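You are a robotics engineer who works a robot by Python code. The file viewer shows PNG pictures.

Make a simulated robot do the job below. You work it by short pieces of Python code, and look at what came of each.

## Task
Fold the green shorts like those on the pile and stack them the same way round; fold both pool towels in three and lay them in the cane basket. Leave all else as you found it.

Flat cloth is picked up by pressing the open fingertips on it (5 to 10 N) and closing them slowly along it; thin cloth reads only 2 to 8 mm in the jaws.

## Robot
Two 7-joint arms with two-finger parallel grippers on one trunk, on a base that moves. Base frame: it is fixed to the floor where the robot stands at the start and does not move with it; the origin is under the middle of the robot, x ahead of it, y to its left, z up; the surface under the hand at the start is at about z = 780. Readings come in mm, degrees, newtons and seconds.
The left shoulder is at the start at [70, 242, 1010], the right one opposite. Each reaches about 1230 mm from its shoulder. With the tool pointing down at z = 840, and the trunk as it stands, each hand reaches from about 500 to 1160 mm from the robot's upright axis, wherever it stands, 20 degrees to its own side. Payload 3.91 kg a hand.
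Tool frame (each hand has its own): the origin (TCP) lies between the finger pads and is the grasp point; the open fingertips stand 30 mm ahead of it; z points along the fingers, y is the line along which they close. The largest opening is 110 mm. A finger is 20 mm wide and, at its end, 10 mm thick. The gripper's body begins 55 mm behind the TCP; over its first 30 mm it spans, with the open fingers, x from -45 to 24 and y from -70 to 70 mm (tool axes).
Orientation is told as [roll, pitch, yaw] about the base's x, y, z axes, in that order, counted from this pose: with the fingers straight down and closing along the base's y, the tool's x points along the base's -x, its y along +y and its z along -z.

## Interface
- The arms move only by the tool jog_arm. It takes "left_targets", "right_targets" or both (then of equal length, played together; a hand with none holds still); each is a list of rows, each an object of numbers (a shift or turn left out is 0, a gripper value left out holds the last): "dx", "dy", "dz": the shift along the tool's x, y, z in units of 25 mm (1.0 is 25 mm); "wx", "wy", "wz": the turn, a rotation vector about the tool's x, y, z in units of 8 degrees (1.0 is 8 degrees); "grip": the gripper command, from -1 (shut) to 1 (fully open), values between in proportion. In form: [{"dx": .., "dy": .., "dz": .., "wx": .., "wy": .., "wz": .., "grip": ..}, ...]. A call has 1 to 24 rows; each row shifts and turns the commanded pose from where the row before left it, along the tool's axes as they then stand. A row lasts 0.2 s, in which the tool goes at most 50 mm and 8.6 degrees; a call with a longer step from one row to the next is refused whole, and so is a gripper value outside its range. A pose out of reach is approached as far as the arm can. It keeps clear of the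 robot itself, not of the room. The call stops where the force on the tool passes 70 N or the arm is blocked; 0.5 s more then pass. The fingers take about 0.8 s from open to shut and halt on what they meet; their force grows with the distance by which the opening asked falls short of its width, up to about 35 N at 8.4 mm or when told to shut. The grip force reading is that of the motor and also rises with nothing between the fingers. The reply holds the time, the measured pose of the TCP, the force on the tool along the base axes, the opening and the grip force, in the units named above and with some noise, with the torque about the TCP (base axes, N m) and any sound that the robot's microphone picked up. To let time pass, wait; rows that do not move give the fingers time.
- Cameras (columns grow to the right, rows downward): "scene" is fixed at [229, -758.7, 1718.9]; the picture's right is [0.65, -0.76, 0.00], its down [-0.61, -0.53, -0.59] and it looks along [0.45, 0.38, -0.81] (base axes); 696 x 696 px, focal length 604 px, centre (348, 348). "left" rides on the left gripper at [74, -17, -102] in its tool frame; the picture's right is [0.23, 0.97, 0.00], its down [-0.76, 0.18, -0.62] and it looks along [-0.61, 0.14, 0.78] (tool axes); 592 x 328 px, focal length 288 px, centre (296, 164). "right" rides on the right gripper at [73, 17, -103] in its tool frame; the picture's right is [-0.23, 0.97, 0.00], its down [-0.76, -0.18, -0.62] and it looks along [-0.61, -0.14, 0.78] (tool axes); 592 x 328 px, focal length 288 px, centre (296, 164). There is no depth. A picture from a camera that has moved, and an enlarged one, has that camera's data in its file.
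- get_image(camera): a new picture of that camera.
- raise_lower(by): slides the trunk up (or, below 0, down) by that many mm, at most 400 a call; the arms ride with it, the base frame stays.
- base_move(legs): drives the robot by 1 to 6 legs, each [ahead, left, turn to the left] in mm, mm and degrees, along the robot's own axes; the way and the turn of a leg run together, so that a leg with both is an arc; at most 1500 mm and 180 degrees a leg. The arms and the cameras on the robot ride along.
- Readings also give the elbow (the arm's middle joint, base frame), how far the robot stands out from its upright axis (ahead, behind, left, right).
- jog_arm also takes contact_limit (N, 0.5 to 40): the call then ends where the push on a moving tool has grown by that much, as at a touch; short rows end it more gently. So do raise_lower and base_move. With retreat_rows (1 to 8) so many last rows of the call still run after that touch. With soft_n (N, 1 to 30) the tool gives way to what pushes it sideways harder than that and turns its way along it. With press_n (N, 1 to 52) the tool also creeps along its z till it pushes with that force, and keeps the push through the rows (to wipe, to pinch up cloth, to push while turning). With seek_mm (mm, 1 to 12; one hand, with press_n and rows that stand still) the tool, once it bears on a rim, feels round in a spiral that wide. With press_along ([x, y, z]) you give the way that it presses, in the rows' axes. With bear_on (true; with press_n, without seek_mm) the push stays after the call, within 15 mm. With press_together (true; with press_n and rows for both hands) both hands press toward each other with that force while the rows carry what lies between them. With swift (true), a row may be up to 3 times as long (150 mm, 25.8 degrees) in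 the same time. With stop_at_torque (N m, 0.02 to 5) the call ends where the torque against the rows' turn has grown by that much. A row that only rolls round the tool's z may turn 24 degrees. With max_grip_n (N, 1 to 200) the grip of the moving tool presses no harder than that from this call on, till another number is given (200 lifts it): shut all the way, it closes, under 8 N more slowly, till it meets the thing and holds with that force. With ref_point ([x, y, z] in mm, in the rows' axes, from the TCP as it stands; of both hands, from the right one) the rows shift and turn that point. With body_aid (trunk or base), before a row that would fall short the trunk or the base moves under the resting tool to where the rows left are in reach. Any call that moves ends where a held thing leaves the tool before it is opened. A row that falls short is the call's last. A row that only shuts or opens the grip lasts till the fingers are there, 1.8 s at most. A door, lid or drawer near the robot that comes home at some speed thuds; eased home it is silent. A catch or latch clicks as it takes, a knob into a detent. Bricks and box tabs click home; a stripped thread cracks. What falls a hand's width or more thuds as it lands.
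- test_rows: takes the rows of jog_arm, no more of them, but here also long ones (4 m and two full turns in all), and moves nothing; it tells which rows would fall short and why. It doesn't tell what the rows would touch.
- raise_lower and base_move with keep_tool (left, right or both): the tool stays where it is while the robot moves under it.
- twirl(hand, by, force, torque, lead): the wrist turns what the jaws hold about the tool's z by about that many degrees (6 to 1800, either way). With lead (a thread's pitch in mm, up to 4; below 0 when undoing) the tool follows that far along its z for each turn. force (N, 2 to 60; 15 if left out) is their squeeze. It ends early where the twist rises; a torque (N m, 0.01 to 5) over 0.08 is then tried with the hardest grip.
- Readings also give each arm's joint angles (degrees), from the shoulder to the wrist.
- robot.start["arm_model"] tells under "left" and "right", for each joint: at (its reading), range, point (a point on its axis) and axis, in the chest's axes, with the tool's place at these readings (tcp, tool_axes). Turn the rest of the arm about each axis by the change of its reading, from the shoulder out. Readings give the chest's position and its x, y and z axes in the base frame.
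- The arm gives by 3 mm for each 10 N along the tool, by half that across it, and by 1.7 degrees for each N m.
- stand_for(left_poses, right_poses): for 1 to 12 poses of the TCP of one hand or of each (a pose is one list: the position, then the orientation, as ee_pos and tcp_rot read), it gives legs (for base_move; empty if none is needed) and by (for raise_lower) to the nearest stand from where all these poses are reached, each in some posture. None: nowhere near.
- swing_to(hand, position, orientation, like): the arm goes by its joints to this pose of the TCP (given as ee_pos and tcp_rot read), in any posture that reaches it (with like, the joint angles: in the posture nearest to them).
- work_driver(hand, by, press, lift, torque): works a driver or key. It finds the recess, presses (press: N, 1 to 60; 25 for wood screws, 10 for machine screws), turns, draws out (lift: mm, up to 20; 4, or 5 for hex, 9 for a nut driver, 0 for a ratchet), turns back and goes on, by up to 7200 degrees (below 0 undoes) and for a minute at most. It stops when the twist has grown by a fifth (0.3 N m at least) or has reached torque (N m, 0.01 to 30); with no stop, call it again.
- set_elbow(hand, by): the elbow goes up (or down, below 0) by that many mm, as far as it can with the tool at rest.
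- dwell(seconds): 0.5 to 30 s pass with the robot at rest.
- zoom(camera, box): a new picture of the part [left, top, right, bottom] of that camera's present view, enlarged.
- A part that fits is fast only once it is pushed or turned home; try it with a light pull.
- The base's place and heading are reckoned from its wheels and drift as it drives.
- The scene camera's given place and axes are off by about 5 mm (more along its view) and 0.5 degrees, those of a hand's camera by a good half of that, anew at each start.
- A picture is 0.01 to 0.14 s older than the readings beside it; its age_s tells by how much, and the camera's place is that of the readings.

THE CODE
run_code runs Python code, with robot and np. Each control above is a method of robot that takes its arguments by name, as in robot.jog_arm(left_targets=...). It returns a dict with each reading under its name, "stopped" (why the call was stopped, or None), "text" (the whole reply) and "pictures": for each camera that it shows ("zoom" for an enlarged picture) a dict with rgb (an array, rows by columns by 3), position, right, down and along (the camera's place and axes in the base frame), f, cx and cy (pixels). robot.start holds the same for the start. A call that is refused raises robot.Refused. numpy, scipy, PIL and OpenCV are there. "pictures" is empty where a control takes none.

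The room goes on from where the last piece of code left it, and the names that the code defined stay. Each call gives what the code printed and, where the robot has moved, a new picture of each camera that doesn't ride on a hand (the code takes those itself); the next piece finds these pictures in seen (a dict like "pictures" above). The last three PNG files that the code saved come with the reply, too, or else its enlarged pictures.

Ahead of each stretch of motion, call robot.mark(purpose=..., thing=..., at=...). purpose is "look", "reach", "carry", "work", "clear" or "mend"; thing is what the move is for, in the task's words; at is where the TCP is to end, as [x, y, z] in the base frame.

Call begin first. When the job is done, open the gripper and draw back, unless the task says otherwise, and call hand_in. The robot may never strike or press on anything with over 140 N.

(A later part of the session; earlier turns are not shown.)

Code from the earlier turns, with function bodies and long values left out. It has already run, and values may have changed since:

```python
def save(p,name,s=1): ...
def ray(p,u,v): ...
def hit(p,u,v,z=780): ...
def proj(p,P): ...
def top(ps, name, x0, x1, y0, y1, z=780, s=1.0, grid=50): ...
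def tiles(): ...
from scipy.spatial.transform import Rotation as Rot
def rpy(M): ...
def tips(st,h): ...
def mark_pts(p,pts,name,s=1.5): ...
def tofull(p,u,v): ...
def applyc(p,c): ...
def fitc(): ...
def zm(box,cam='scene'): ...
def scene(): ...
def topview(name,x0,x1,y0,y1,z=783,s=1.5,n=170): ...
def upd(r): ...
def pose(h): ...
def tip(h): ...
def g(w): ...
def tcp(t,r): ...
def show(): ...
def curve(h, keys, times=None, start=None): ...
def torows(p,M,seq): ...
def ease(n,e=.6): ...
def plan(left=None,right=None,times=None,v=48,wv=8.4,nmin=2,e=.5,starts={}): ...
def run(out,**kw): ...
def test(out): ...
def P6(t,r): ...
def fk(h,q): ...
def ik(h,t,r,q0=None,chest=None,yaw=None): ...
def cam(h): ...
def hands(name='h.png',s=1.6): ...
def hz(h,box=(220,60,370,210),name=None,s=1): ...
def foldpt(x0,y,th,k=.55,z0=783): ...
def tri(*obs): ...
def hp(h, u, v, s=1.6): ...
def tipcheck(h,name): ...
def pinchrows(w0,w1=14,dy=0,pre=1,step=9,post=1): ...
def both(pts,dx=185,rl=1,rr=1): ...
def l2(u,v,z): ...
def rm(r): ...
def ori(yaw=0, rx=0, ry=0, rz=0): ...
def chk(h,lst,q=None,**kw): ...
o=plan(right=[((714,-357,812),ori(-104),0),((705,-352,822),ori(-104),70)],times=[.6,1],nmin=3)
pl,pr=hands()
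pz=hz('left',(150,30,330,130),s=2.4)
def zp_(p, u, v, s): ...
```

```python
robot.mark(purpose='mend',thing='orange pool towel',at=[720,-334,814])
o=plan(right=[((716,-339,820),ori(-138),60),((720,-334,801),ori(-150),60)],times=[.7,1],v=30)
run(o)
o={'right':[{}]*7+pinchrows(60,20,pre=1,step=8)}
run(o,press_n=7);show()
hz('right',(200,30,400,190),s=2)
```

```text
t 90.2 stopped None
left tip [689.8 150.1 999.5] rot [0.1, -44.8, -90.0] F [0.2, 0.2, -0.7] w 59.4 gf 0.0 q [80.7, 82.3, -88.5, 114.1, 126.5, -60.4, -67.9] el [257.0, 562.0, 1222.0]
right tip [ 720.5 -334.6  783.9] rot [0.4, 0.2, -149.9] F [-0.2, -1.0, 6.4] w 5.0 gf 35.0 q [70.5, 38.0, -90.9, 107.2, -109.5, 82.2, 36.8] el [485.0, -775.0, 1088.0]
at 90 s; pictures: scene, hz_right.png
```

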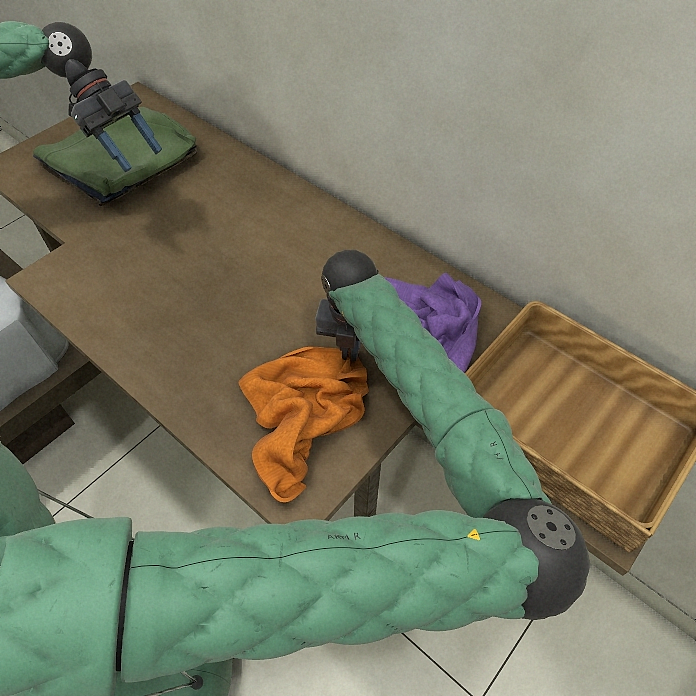

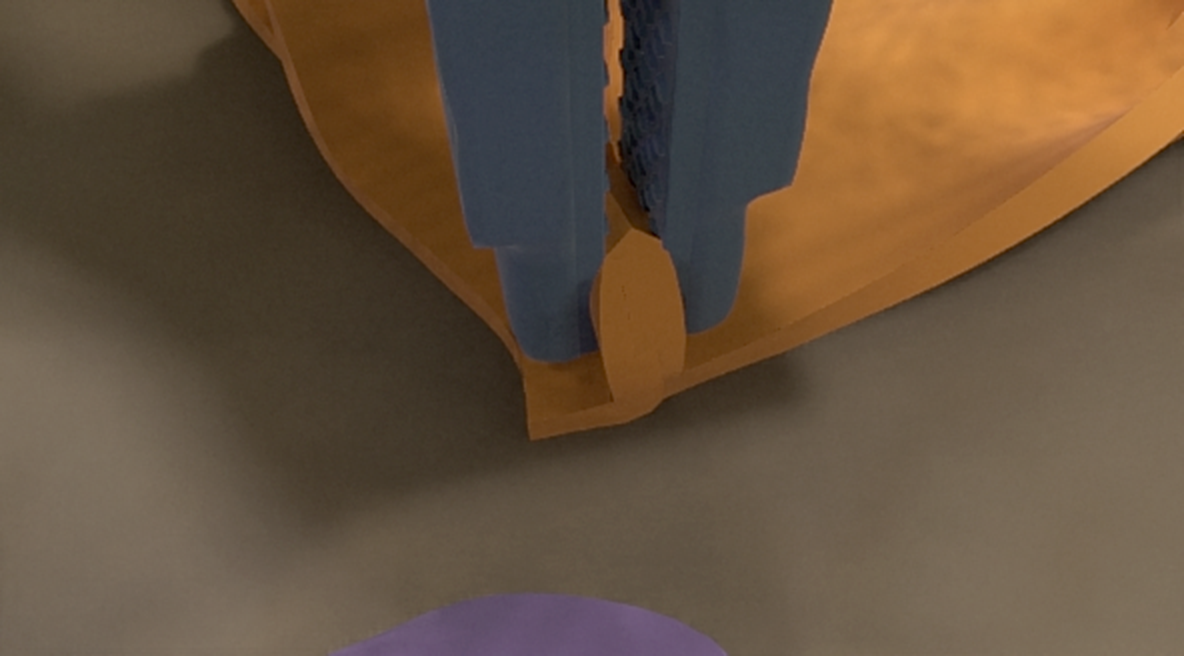

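```python
robot.mark(purpose='work',thing='orange pool towel',at=[690,-150,1260])
o=plan(right=[((708,-315,880),ori(-155)),((695,-220,1070),ori(-170)),((690,-150,1230),ori(-180))],v=42,e=.7)
test(o);run(o);show()
pl,pr=hands()
zz=zm([170,60,400,400]);save(zz,'z1.png',1.5)
```

```text
17 rows: every row is in reach
t 94.2 stopped None
left tip [689.6 150.2 999.6] rot [0.1, -44.8, -90.1] F [0.3, 0.4, -0.5] w 59.4 gf 0.1 q [79.7, 82.4, -87.3, 114.3, 126.1, -60.5, -67.5] el [256.0, 562.0, 1221.0]
right tip [ 692.7 -150.1 1227.4] rot [0.2, -0.4, 179.9] F [0.0, 0.1, -0.4] w 4.7 gf 34.4 q [101.8, 20.6, -80.0, 104.0, -75.7, 100.8, 82.2] el [578.0, -633.0, 1351.0]
at 96 s; pictures: scene, h.png, z1.png
```

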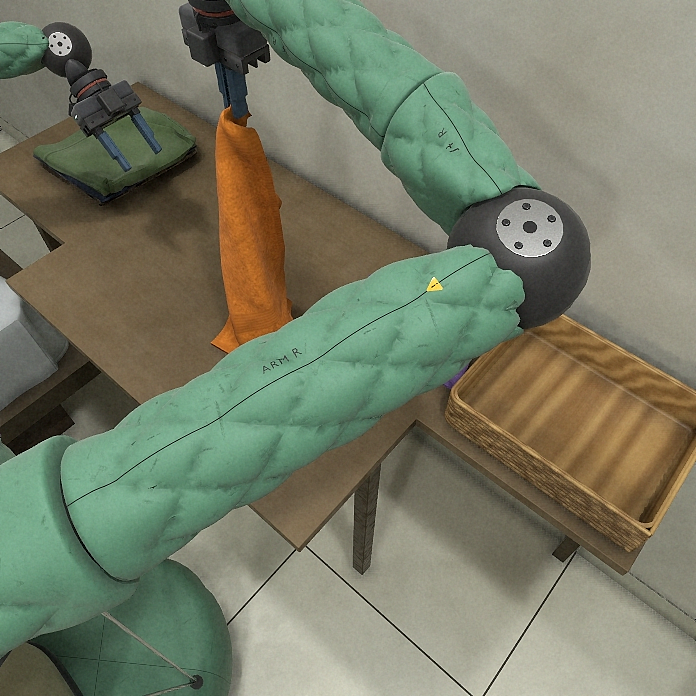

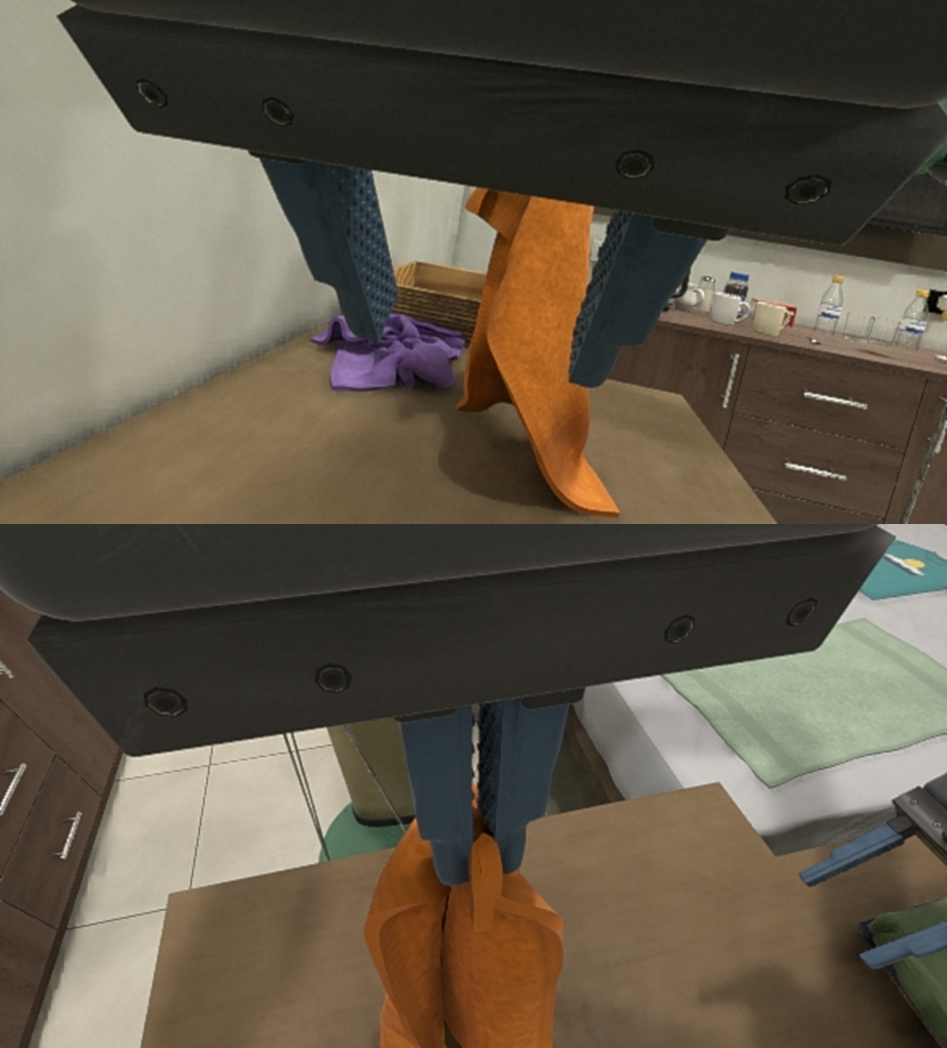

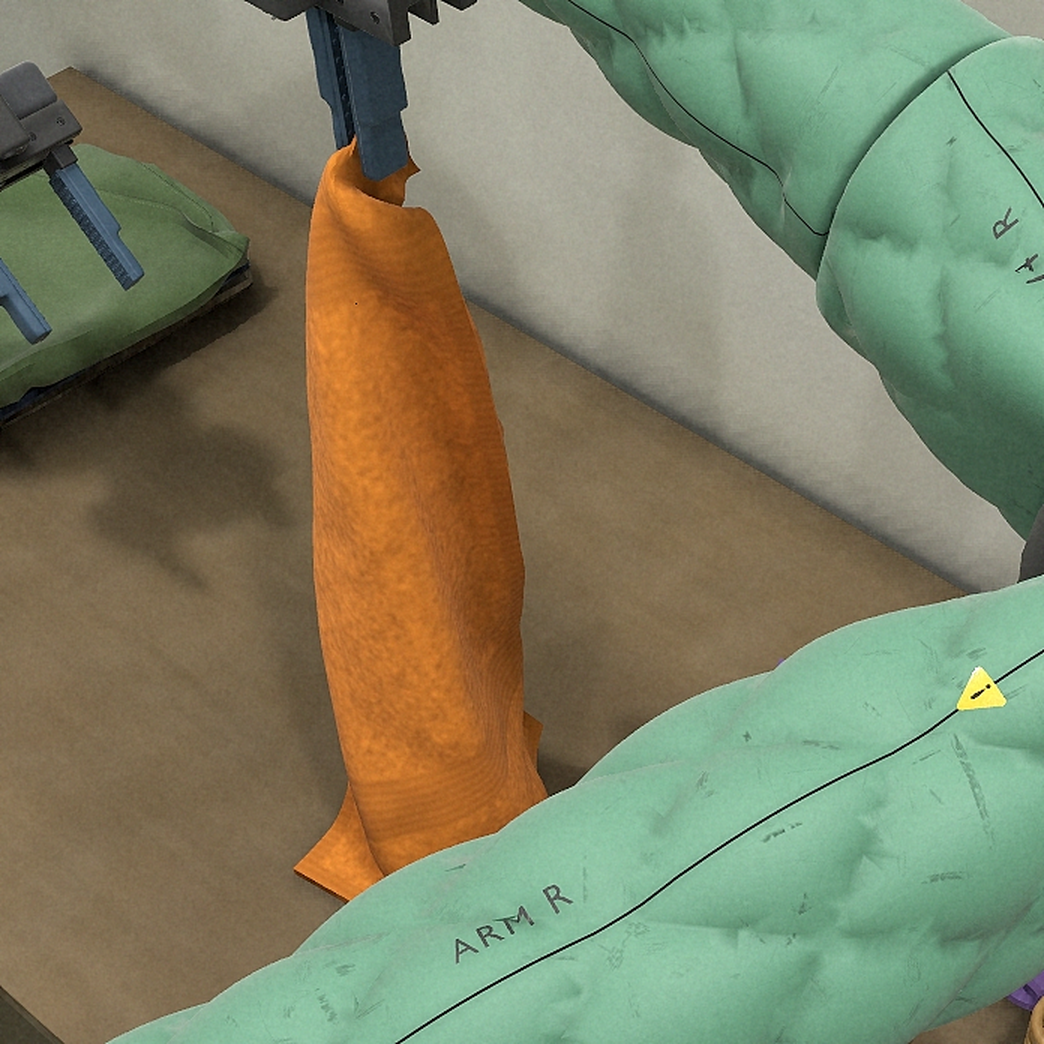

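```python
pzl=hz('left',(200,130,340,230),s=2.2)
pzr=hz('right',(220,0,380,130),s=2)
pzl2=hz('left',(180,0,360,140),s=2,name='l2.png')
```

```text
at 99 s; pictures: hz_left.png, hz_right.png, l2.png
```

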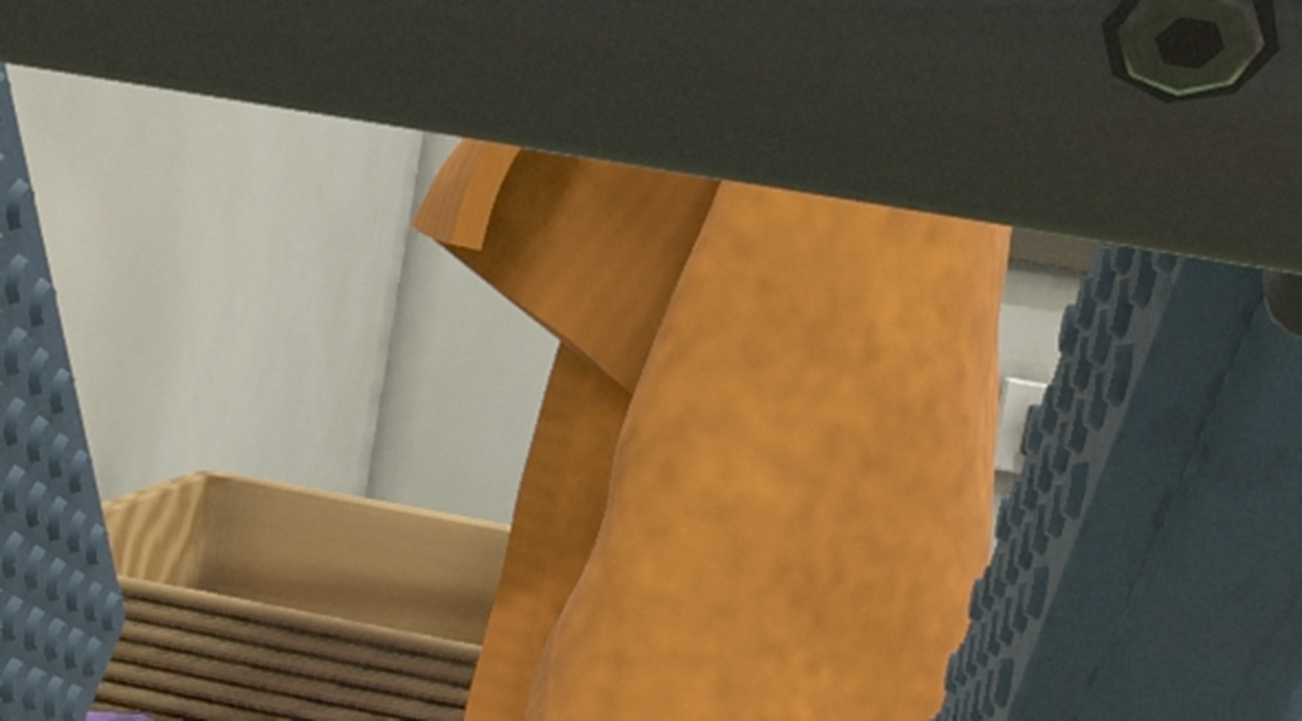

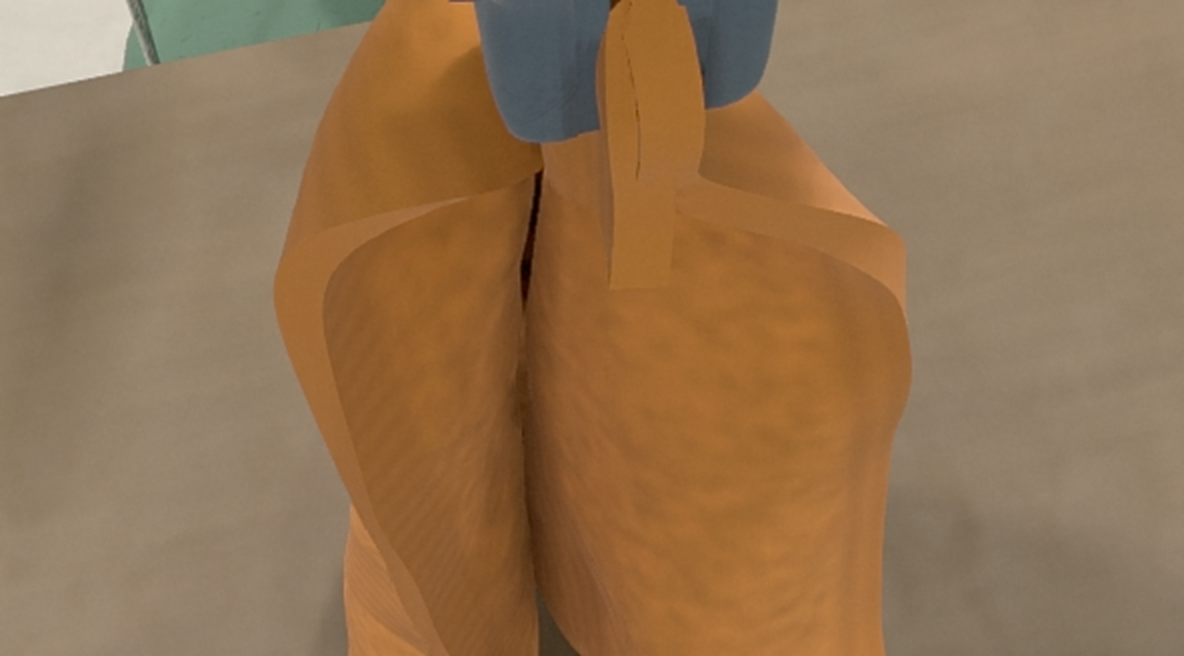

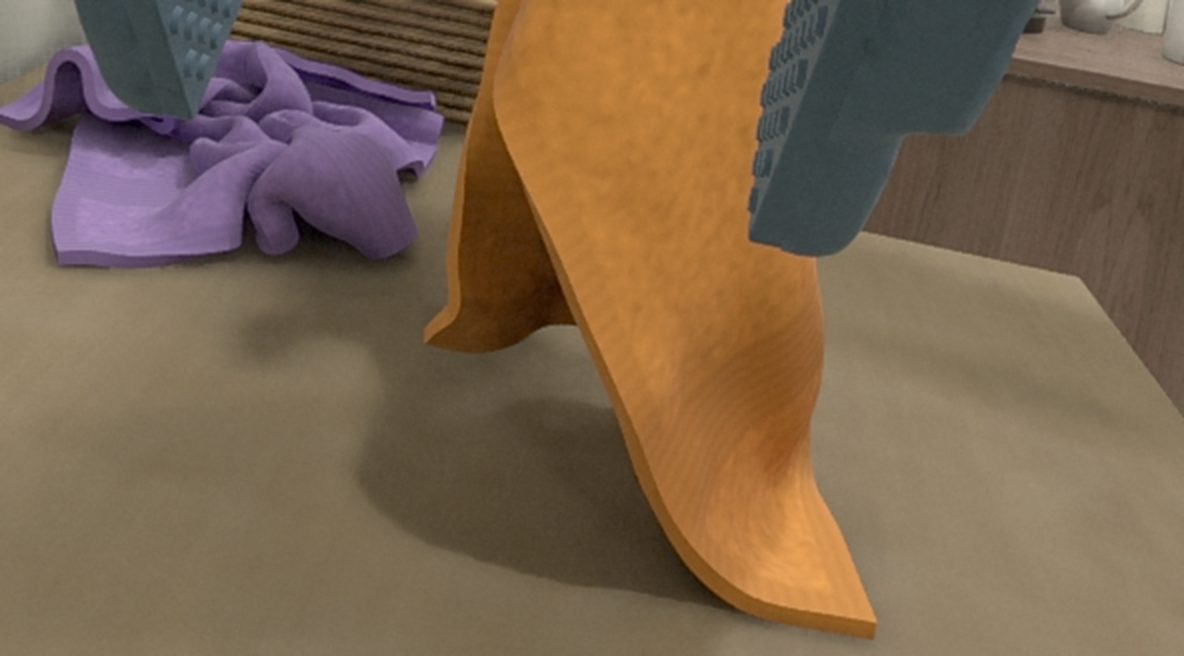

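```python
obsC2=[(pzl,*zp_(pzl,468,247,2.2))]
o_,d_=ray(*obsC2[0]);cand=np.array([o_+d_*(y-o_[1])/d_[1] for y in range(-60,-220,-20)]);print(cand.round())
o2,d2=ray(pzl,*zp_(pzl,412,224,2.2));cand2=np.array([o2+d2*(y-o2[1])/d2[1] for y in range(-60,-220,-20)])
zs=zm([220,130,320,250]);mark_pts(zs,np.r_[cand,cand2],'z1.png')
for y in(-100,-120,-140):
    e=[ray(pzr,*zp_(pzr,u,v,2)) for u,v in[(908,360),(888,500),(884,650)]]
    print(y,[(a+b*(y-a[1])/b[1]).round() for a,b in e])
print('C3',hit(pzl2,*zp_(pzl2,875,638,2),780),tri((pzl2,*zp_(pzl2,875,622,2)),(zz,294/1.5,870/1.5)),'C4',tri((pzl2,*zp_(pzl2,425,335,2)),(zz,541/1.5,724/1.5)))
```

```text
[[ 730.  -60. 1036.]
 [ 733.  -80. 1036.]
 [ 736. -100. 1035.]
 [ 739. -120. 1035.]
 [ 742. -140. 1035.]
 [ 746. -160. 1034.]
 [ 749. -180. 1034.]
 [ 752. -200. 1034.]]
-100 [array([ 697., -100., 1112.]), array([ 707., -100., 1063.]), array([ 725., -100., 1014.])]
-120 [array([ 718., -120., 1187.]), array([ 725., -120., 1152.]), array([ 738., -120., 1118.])]
-140 [array([ 740., -140., 1261.]), array([ 744., -140., 1242.]), array([ 751., -140., 1223.])]
C3 [ 567.86230682 -115.10931434  780.        ] (array([ 567.8, -115.9,  784.4]), [0.8, 0.8]) C4 (array([ 731.7, -171.1,  818.1]), [2.1, 2.1])
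at 99 s; pictures: z1.png
```

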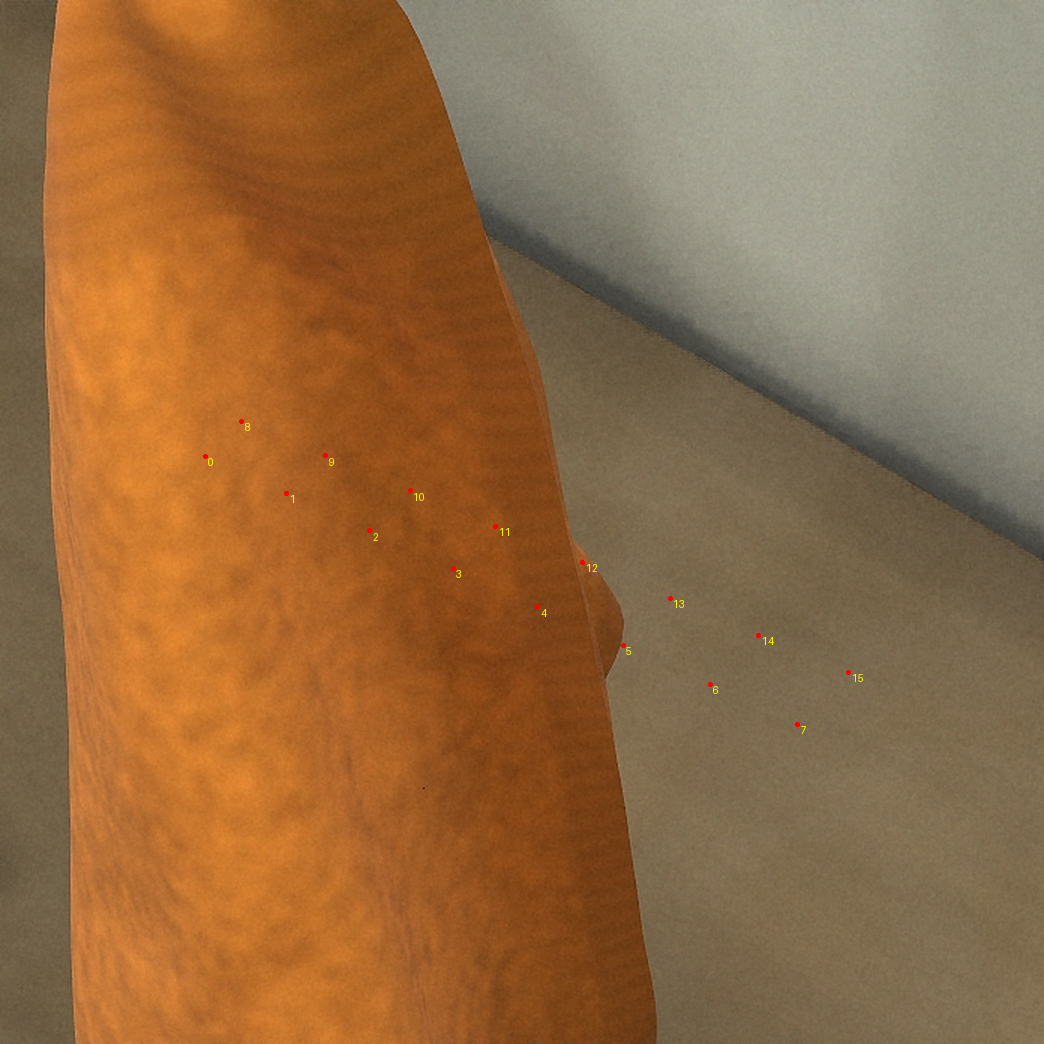

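```python
robot.mark(purpose='reach',thing='orange pool towel',at=[742,-15,1050])
o=plan(left=[((742,-45,1050),ori(-90,-90),40)],v=40)
test(o);run(o);show()
pl=cam('left');pzl3=hz('left',(200,0,400,200),s=2.2)
```

```text
7 rows: every row is in reach
t 101.2 stopped None
left tip [ 742.5  -43.7 1051.1] rot [-153.5, -89.7, 63.5] F [0.0, 0.6, -0.4] w 40.3 gf 0.0 q [49.3, 64.8, -59.9, 110.1, 163.9, -45.2, -92.7] el [354.0, 500.0, 1083.0]
right tip [ 692.3 -150.1 1227.5] rot [0.2, -0.4, 179.9] F [0.0, 0.0, -0.5] w 4.7 gf 35.2 q [101.9, 20.5, -79.9, 104.1, -75.7, 100.8, 82.3] el [579.0, -632.0, 1352.0]
at 102 s; pictures: scene, hz_left.png
```

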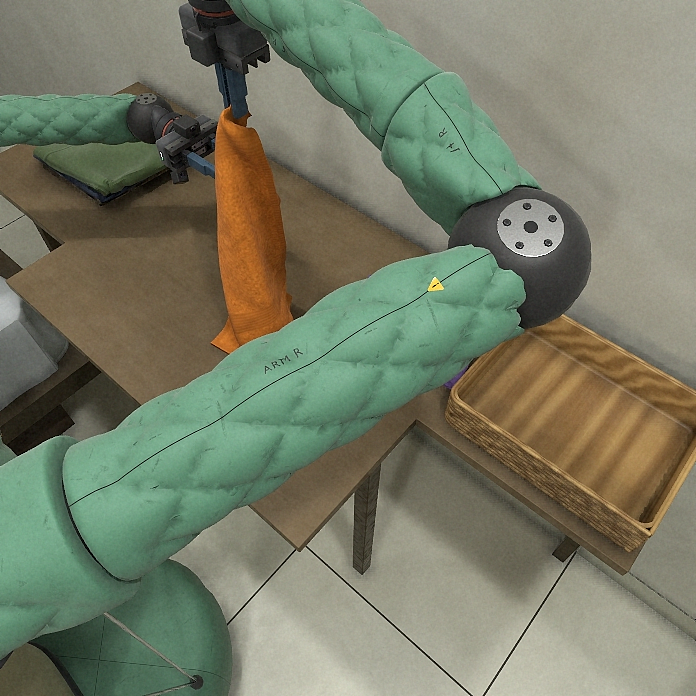

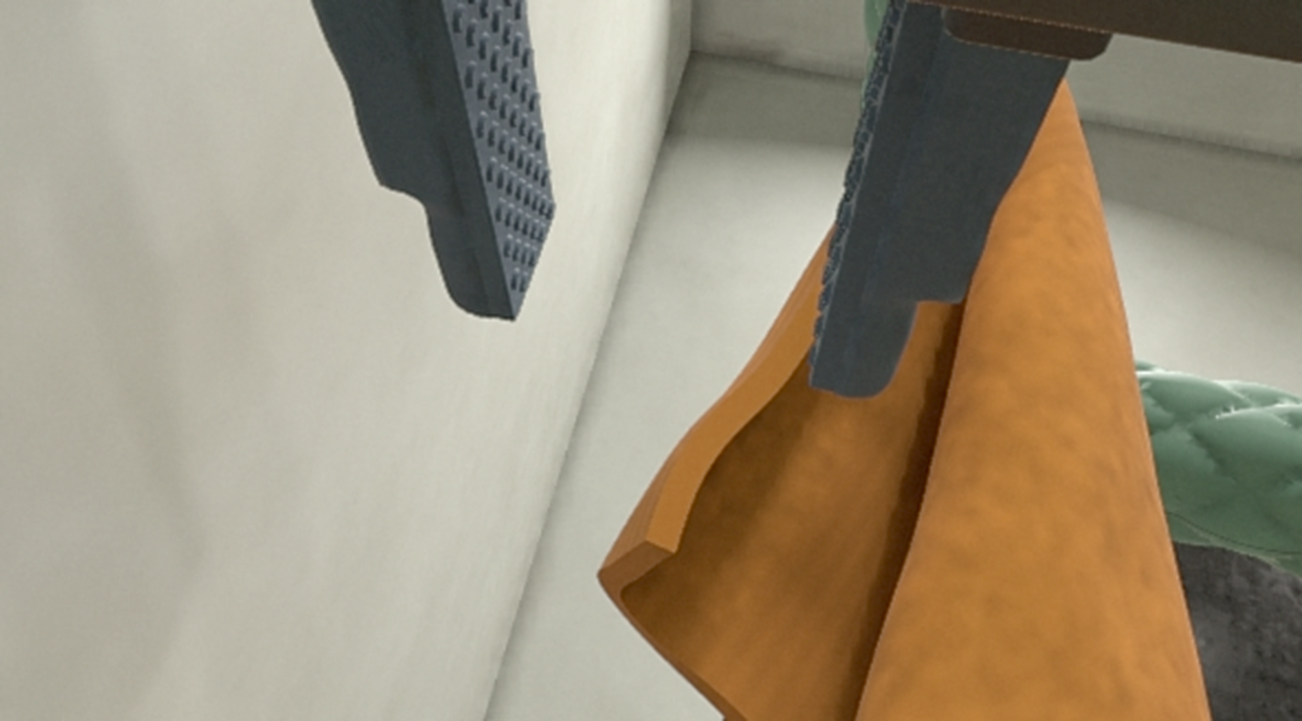

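```python
print('corner',tri((pzl,*zp_(pzl,467,247,2.2)),(pzl3,*zp_(pzl3,661,546,2.2))))
print('curl',tri((pzl,*zp_(pzl,412,224,2.2)),(pzl3,*zp_(pzl3,598,575,2.2))))
print('edge up',tri((pzl,*zp_(pzl,503,150,2.2)),(pzl3,*zp_(pzl3,715,430,2.2))))
for y in(-110,-130,-150):
    a,b=ray(pzl3,*zp_(pzl3,915,520,2.2));print((a+b*(y-a[1])/b[1]).round())
```

```text
corner (array([ 738.9, -109.2, 1035.6]), [1.3, 1.3])
curl (array([ 754.9, -143.2, 1037.5]), [0.7, 0.7])
edge up (array([ 733.2,  -97.7, 1054.9]), [1.3, 1.3])
[ 695. -110. 1052.]
[ 692. -130. 1059.]
[ 688. -150. 1067.]
at 102 s; pictures: none, as the robot has not moved
```

```python
robot.mark(purpose='reach',thing='orange pool towel',at=[742,-103,1055])
o=plan(left=[((740,-100,1054),ori(-90,-86,0,5),46),((744,-133,1051),ori(-90,-84,0,8),46)],v=25)
test(o);o['left']+=[{'grip':-1.0}];run(o);show()
pzl3=hz('left',(200,0,400,200),s=2.2)
```

```text
5 rows: every row is in reach
t 105.2 stopped None
left tip [ 744.3 -133.8 1051.1] rot [-1.6, -84.2, -80.3] F [-0.1, 0.2, -0.1] w 2.9 gf 34.5 q [48.3, 58.5, -57.2, 116.6, 137.9, -29.2, -68.7] el [387.0, 467.0, 1048.0]
right tip [ 692.8 -150.3 1227.2] rot [0.2, -0.4, 179.9] F [0.0, 0.2, -0.4] w 4.7 gf 34.7 q [101.9, 20.4, -80.0, 104.1, -75.7, 100.8, 82.3] el [579.0, -632.0, 1352.0]
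at 106 s; pictures: scene, hz_left.png
```

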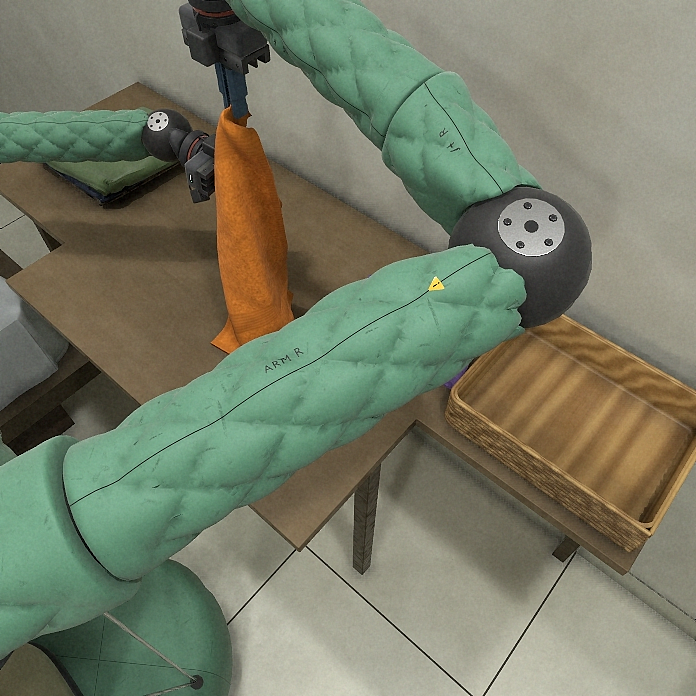

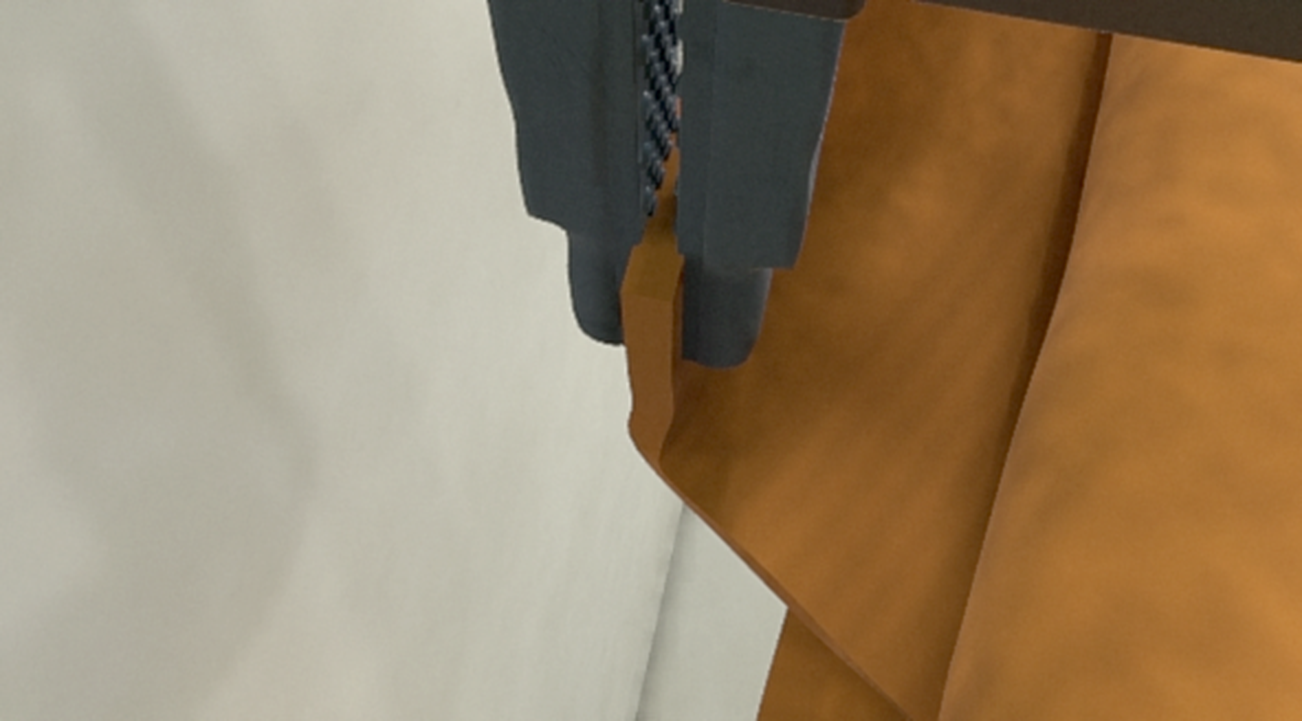

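```python
robot.mark(purpose='work',thing='orange pool towel',at=[500,-110,1262])
kl=[((715,-50,1090),ori(-90,-72,0,5)),((620,50,1185),ori(-90,-45)),((490,86,1240),ori(-90,-20))]
kr=[((680,-145,1235),ori(-180)),((620,-125,1240),ori(-180)),((505,-110,1232),ori(-180,0,5))]
o=plan(left=kl,right=kr,times=[.3,.65,1],v=32,e=.8)
def gaps(o):
    P={}
    for h,rs in o.items():
        p,M=pose(h);P[h]=[]
        for r in rs:
            p=p+M@(25*np.array([r.get(a,0) for a in('dx','dy','dz')]));M=M@Rot.from_rotvec(np.radians(8*np.array([r.get(a,0) for a in('wx','wy','wz')]))).as_matrix();P[h].append(p+30*M[:,2])
    print(np.linalg.norm(np.array(P['left'])-P['right'],axis=1).round())
gaps(o);test(o)
```

```text
[184. 184. 183. 183. 181. 180. 179. 178. 177. 176. 175. 175. 177. 180.
 183. 186. 188. 191. 193. 195. 196. 197. 197. 197. 197.]
25 rows: every row is in reach
at 106 s; pictures: scene
```

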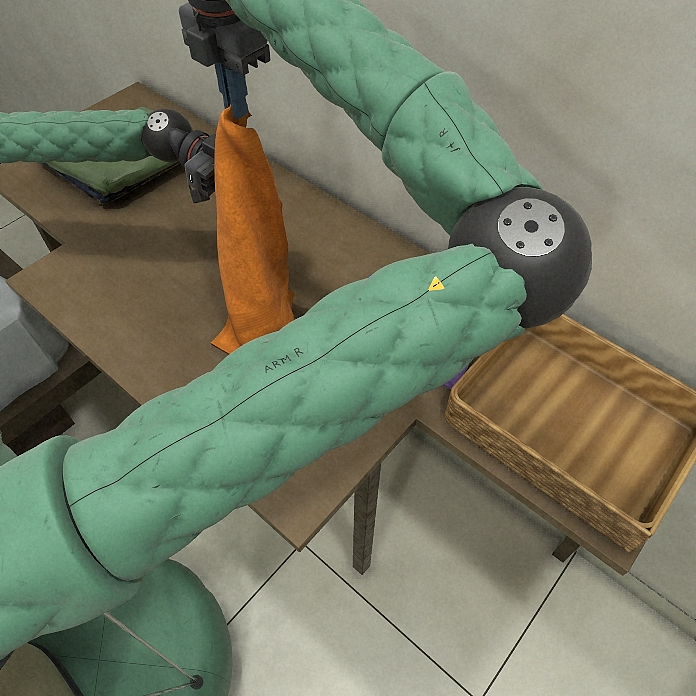

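```python
o=plan(left=kl,right=kr,times=[.3,.65,1],v=36,e=.8)
run(o);show()
pl,pr=hands()
zz=zm([0,0,420,420]);save(zz,'z1.png',1.5)
```

```text
t 110.7 stopped None
left tip [ 489.1   84.1 1238.8] rot [0.1, -19.5, -90.1] F [1.7, -10.3, -2.4] w 2.9 gf 35.1 q [85.5, 80.9, -52.4, 138.9, 122.9, -93.6, -22.1] el [265.0, 560.0, 1252.0]
right tip [ 504.1 -107.7 1232.9] rot [-0.8, -4.8, -179.8] F [-1.3, 10.3, 1.9] w 5.0 gf 34.1 q [103.4, 17.1, -76.0, 120.3, -65.6, 96.7, 103.0] el [585.0, -603.0, 1370.0]
at 112 s; pictures: scene, h.png, z1.png
```

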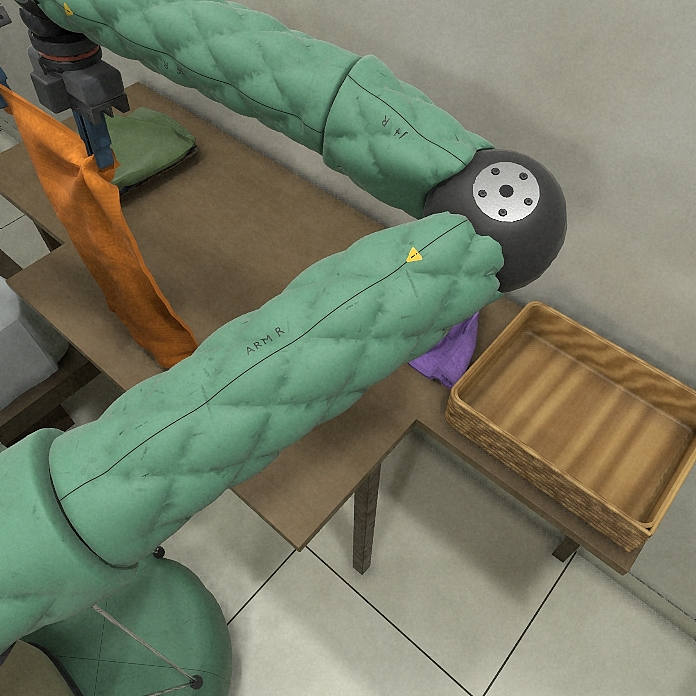

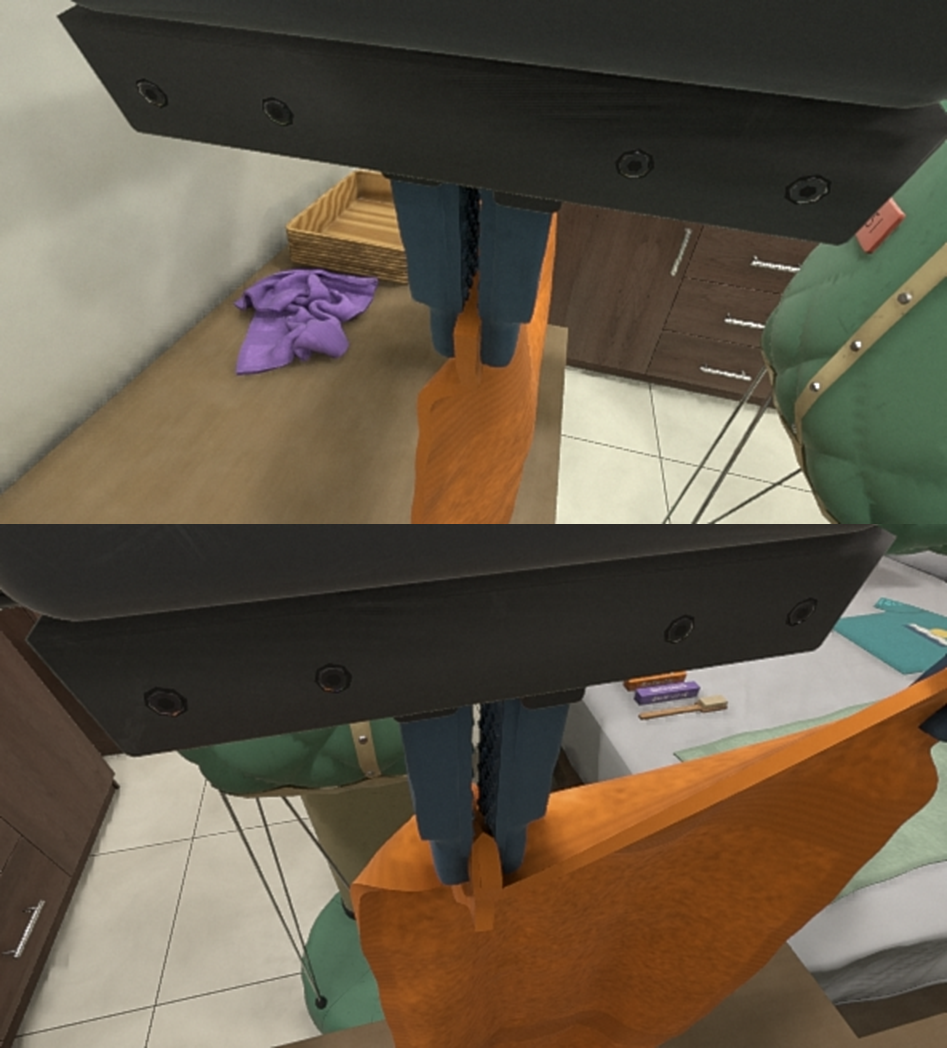

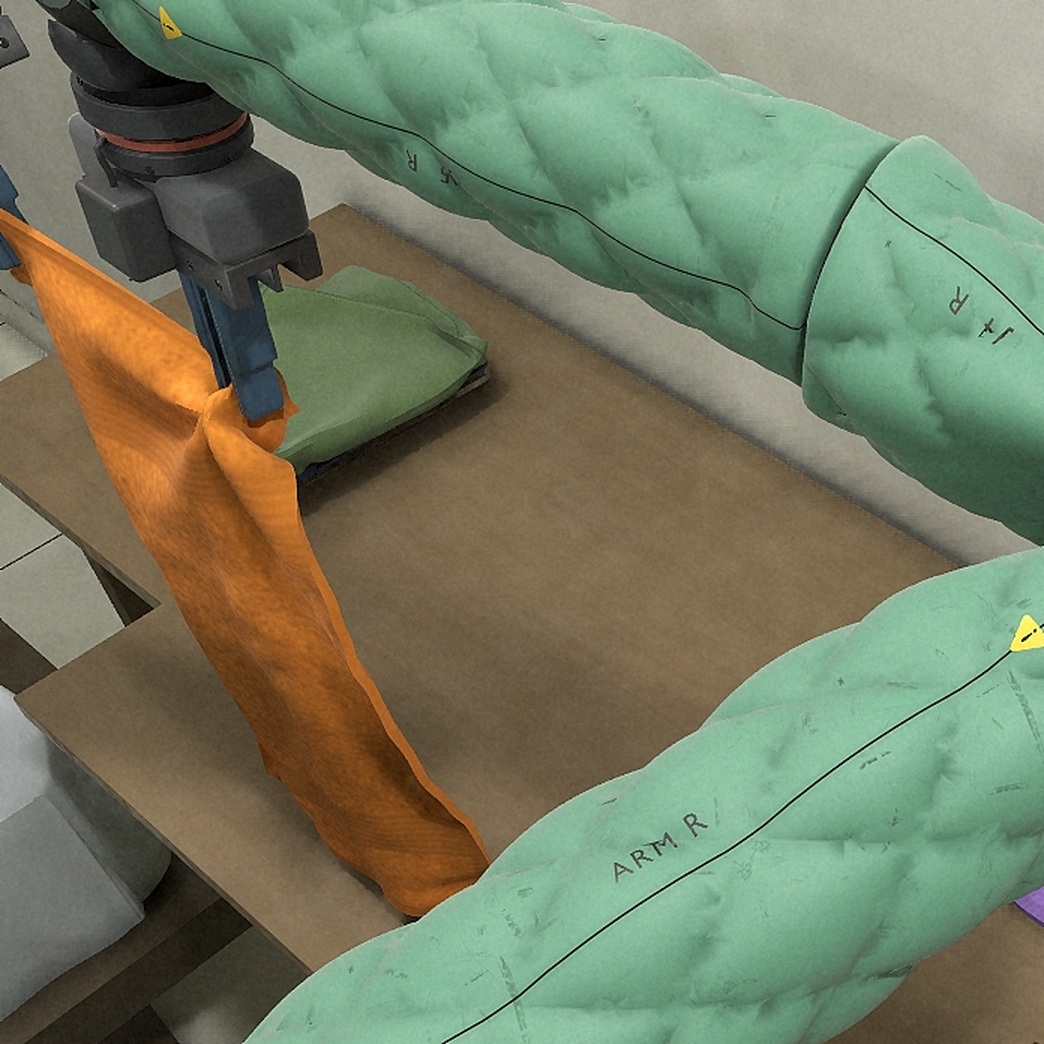

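```python
robot.mark(purpose='work',thing='orange pool towel',at=[850,-100,965])
pts=[(545,1200,5),(620,1145,14),(700,1075,22),(780,1000,28),(845,940,25)]
kl=[((x-12,79,z+6),ori(-90,-20+14*i/4,a)) for i,(x,z,a) in enumerate(pts)]
kr=[((x,-102,z),ori(-180,0,5-2*i)) for i,(x,z,a) in enumerate(pts)]
o=plan(left=kl,right=kr,v=30,e=.6);gaps(o);test(o)
run(o);show()
pl,pr=hands()
zz=zm([90,120,400,430]);save(zz,'z1.png',1.5)
```

```text
[190. 186. 183. 182. 182. 182. 182. 182. 182. 182. 182. 182. 182. 182.
 182. 182. 182. 182. 182. 182. 181.]
21 rows: every row is in reach
t 118.0 stopped None
left tip [834.3  79.4 946.9] rot [-25.0, -5.5, -87.3] F [0.0, 0.1, -0.6] w 2.9 gf 35.0 q [75.9, 49.0, -77.7, 87.2, 101.7, -105.0, -44.7] el [511.0, 399.0, 1153.0]
right tip [ 845.1 -108.7  938.4] rot [0.5, 2.8, 179.8] F [0.0, 0.2, 0.4] w 4.7 gf 34.8 q [86.9, 12.7, -93.4, 85.7, -96.1, 84.8, 69.9] el [611.0, -562.0, 1207.0]
at 118 s; pictures: scene, h.png, z1.png
```

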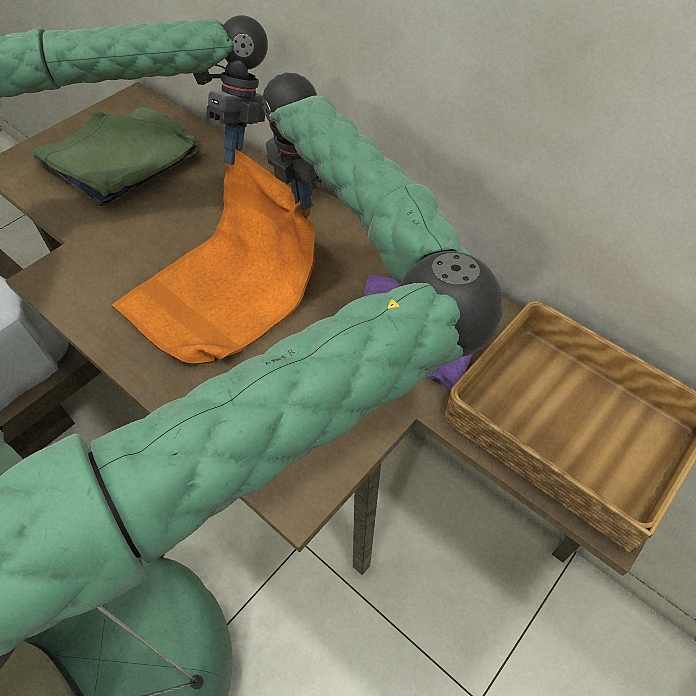

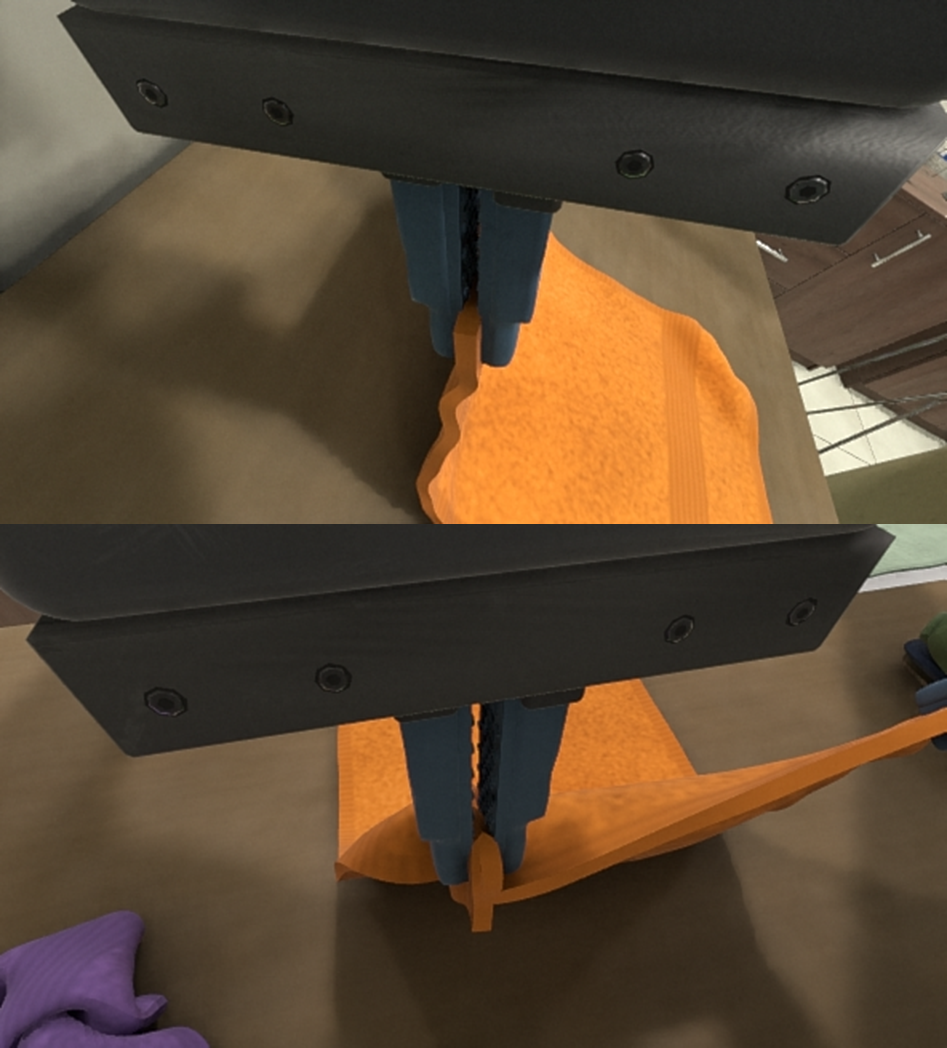

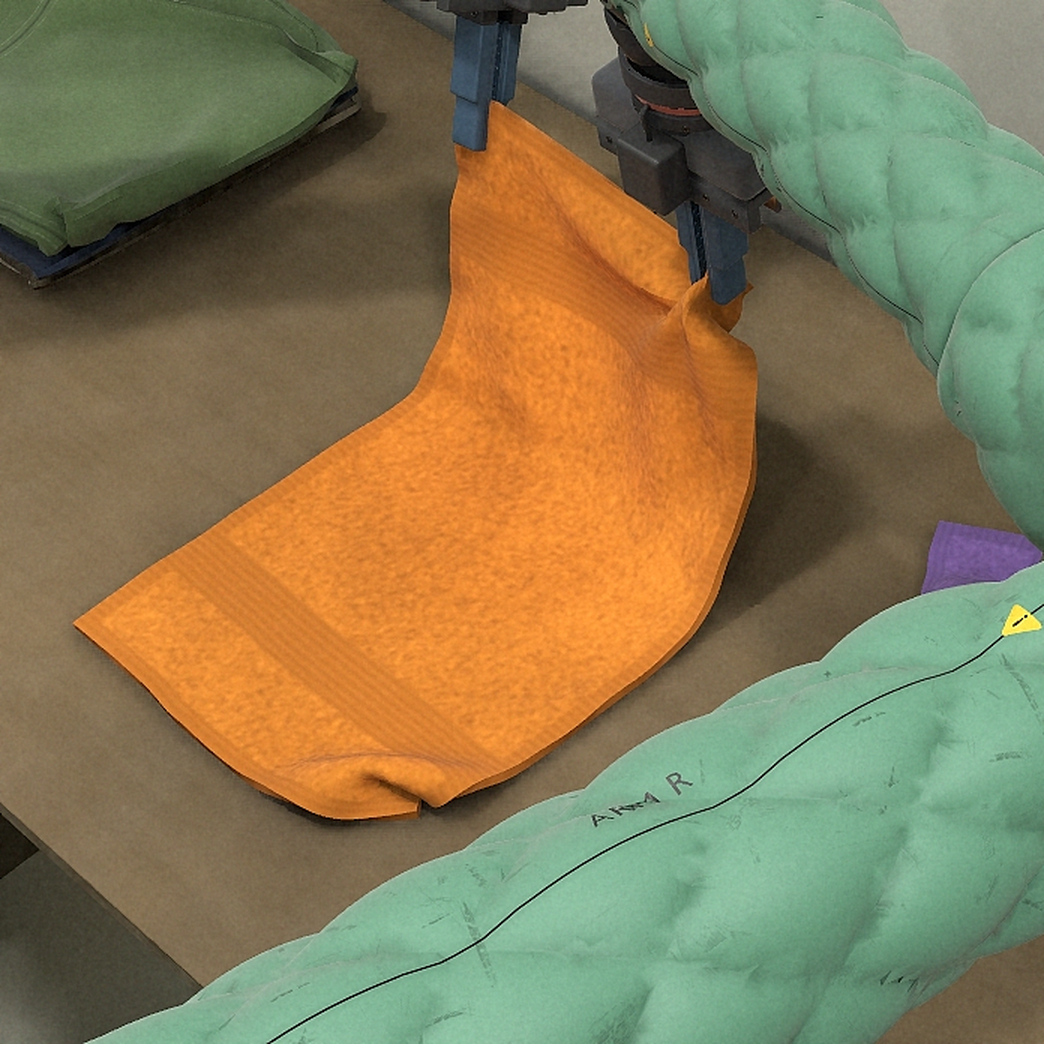

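```python
top([scene(),zz],'top.png',420,900,-260,200,z=785,s=2.2)
save(zm([165,320,245,385]),'z1.png',1.2)
```

```text
at 118 s; pictures: top.png, z1.png
```

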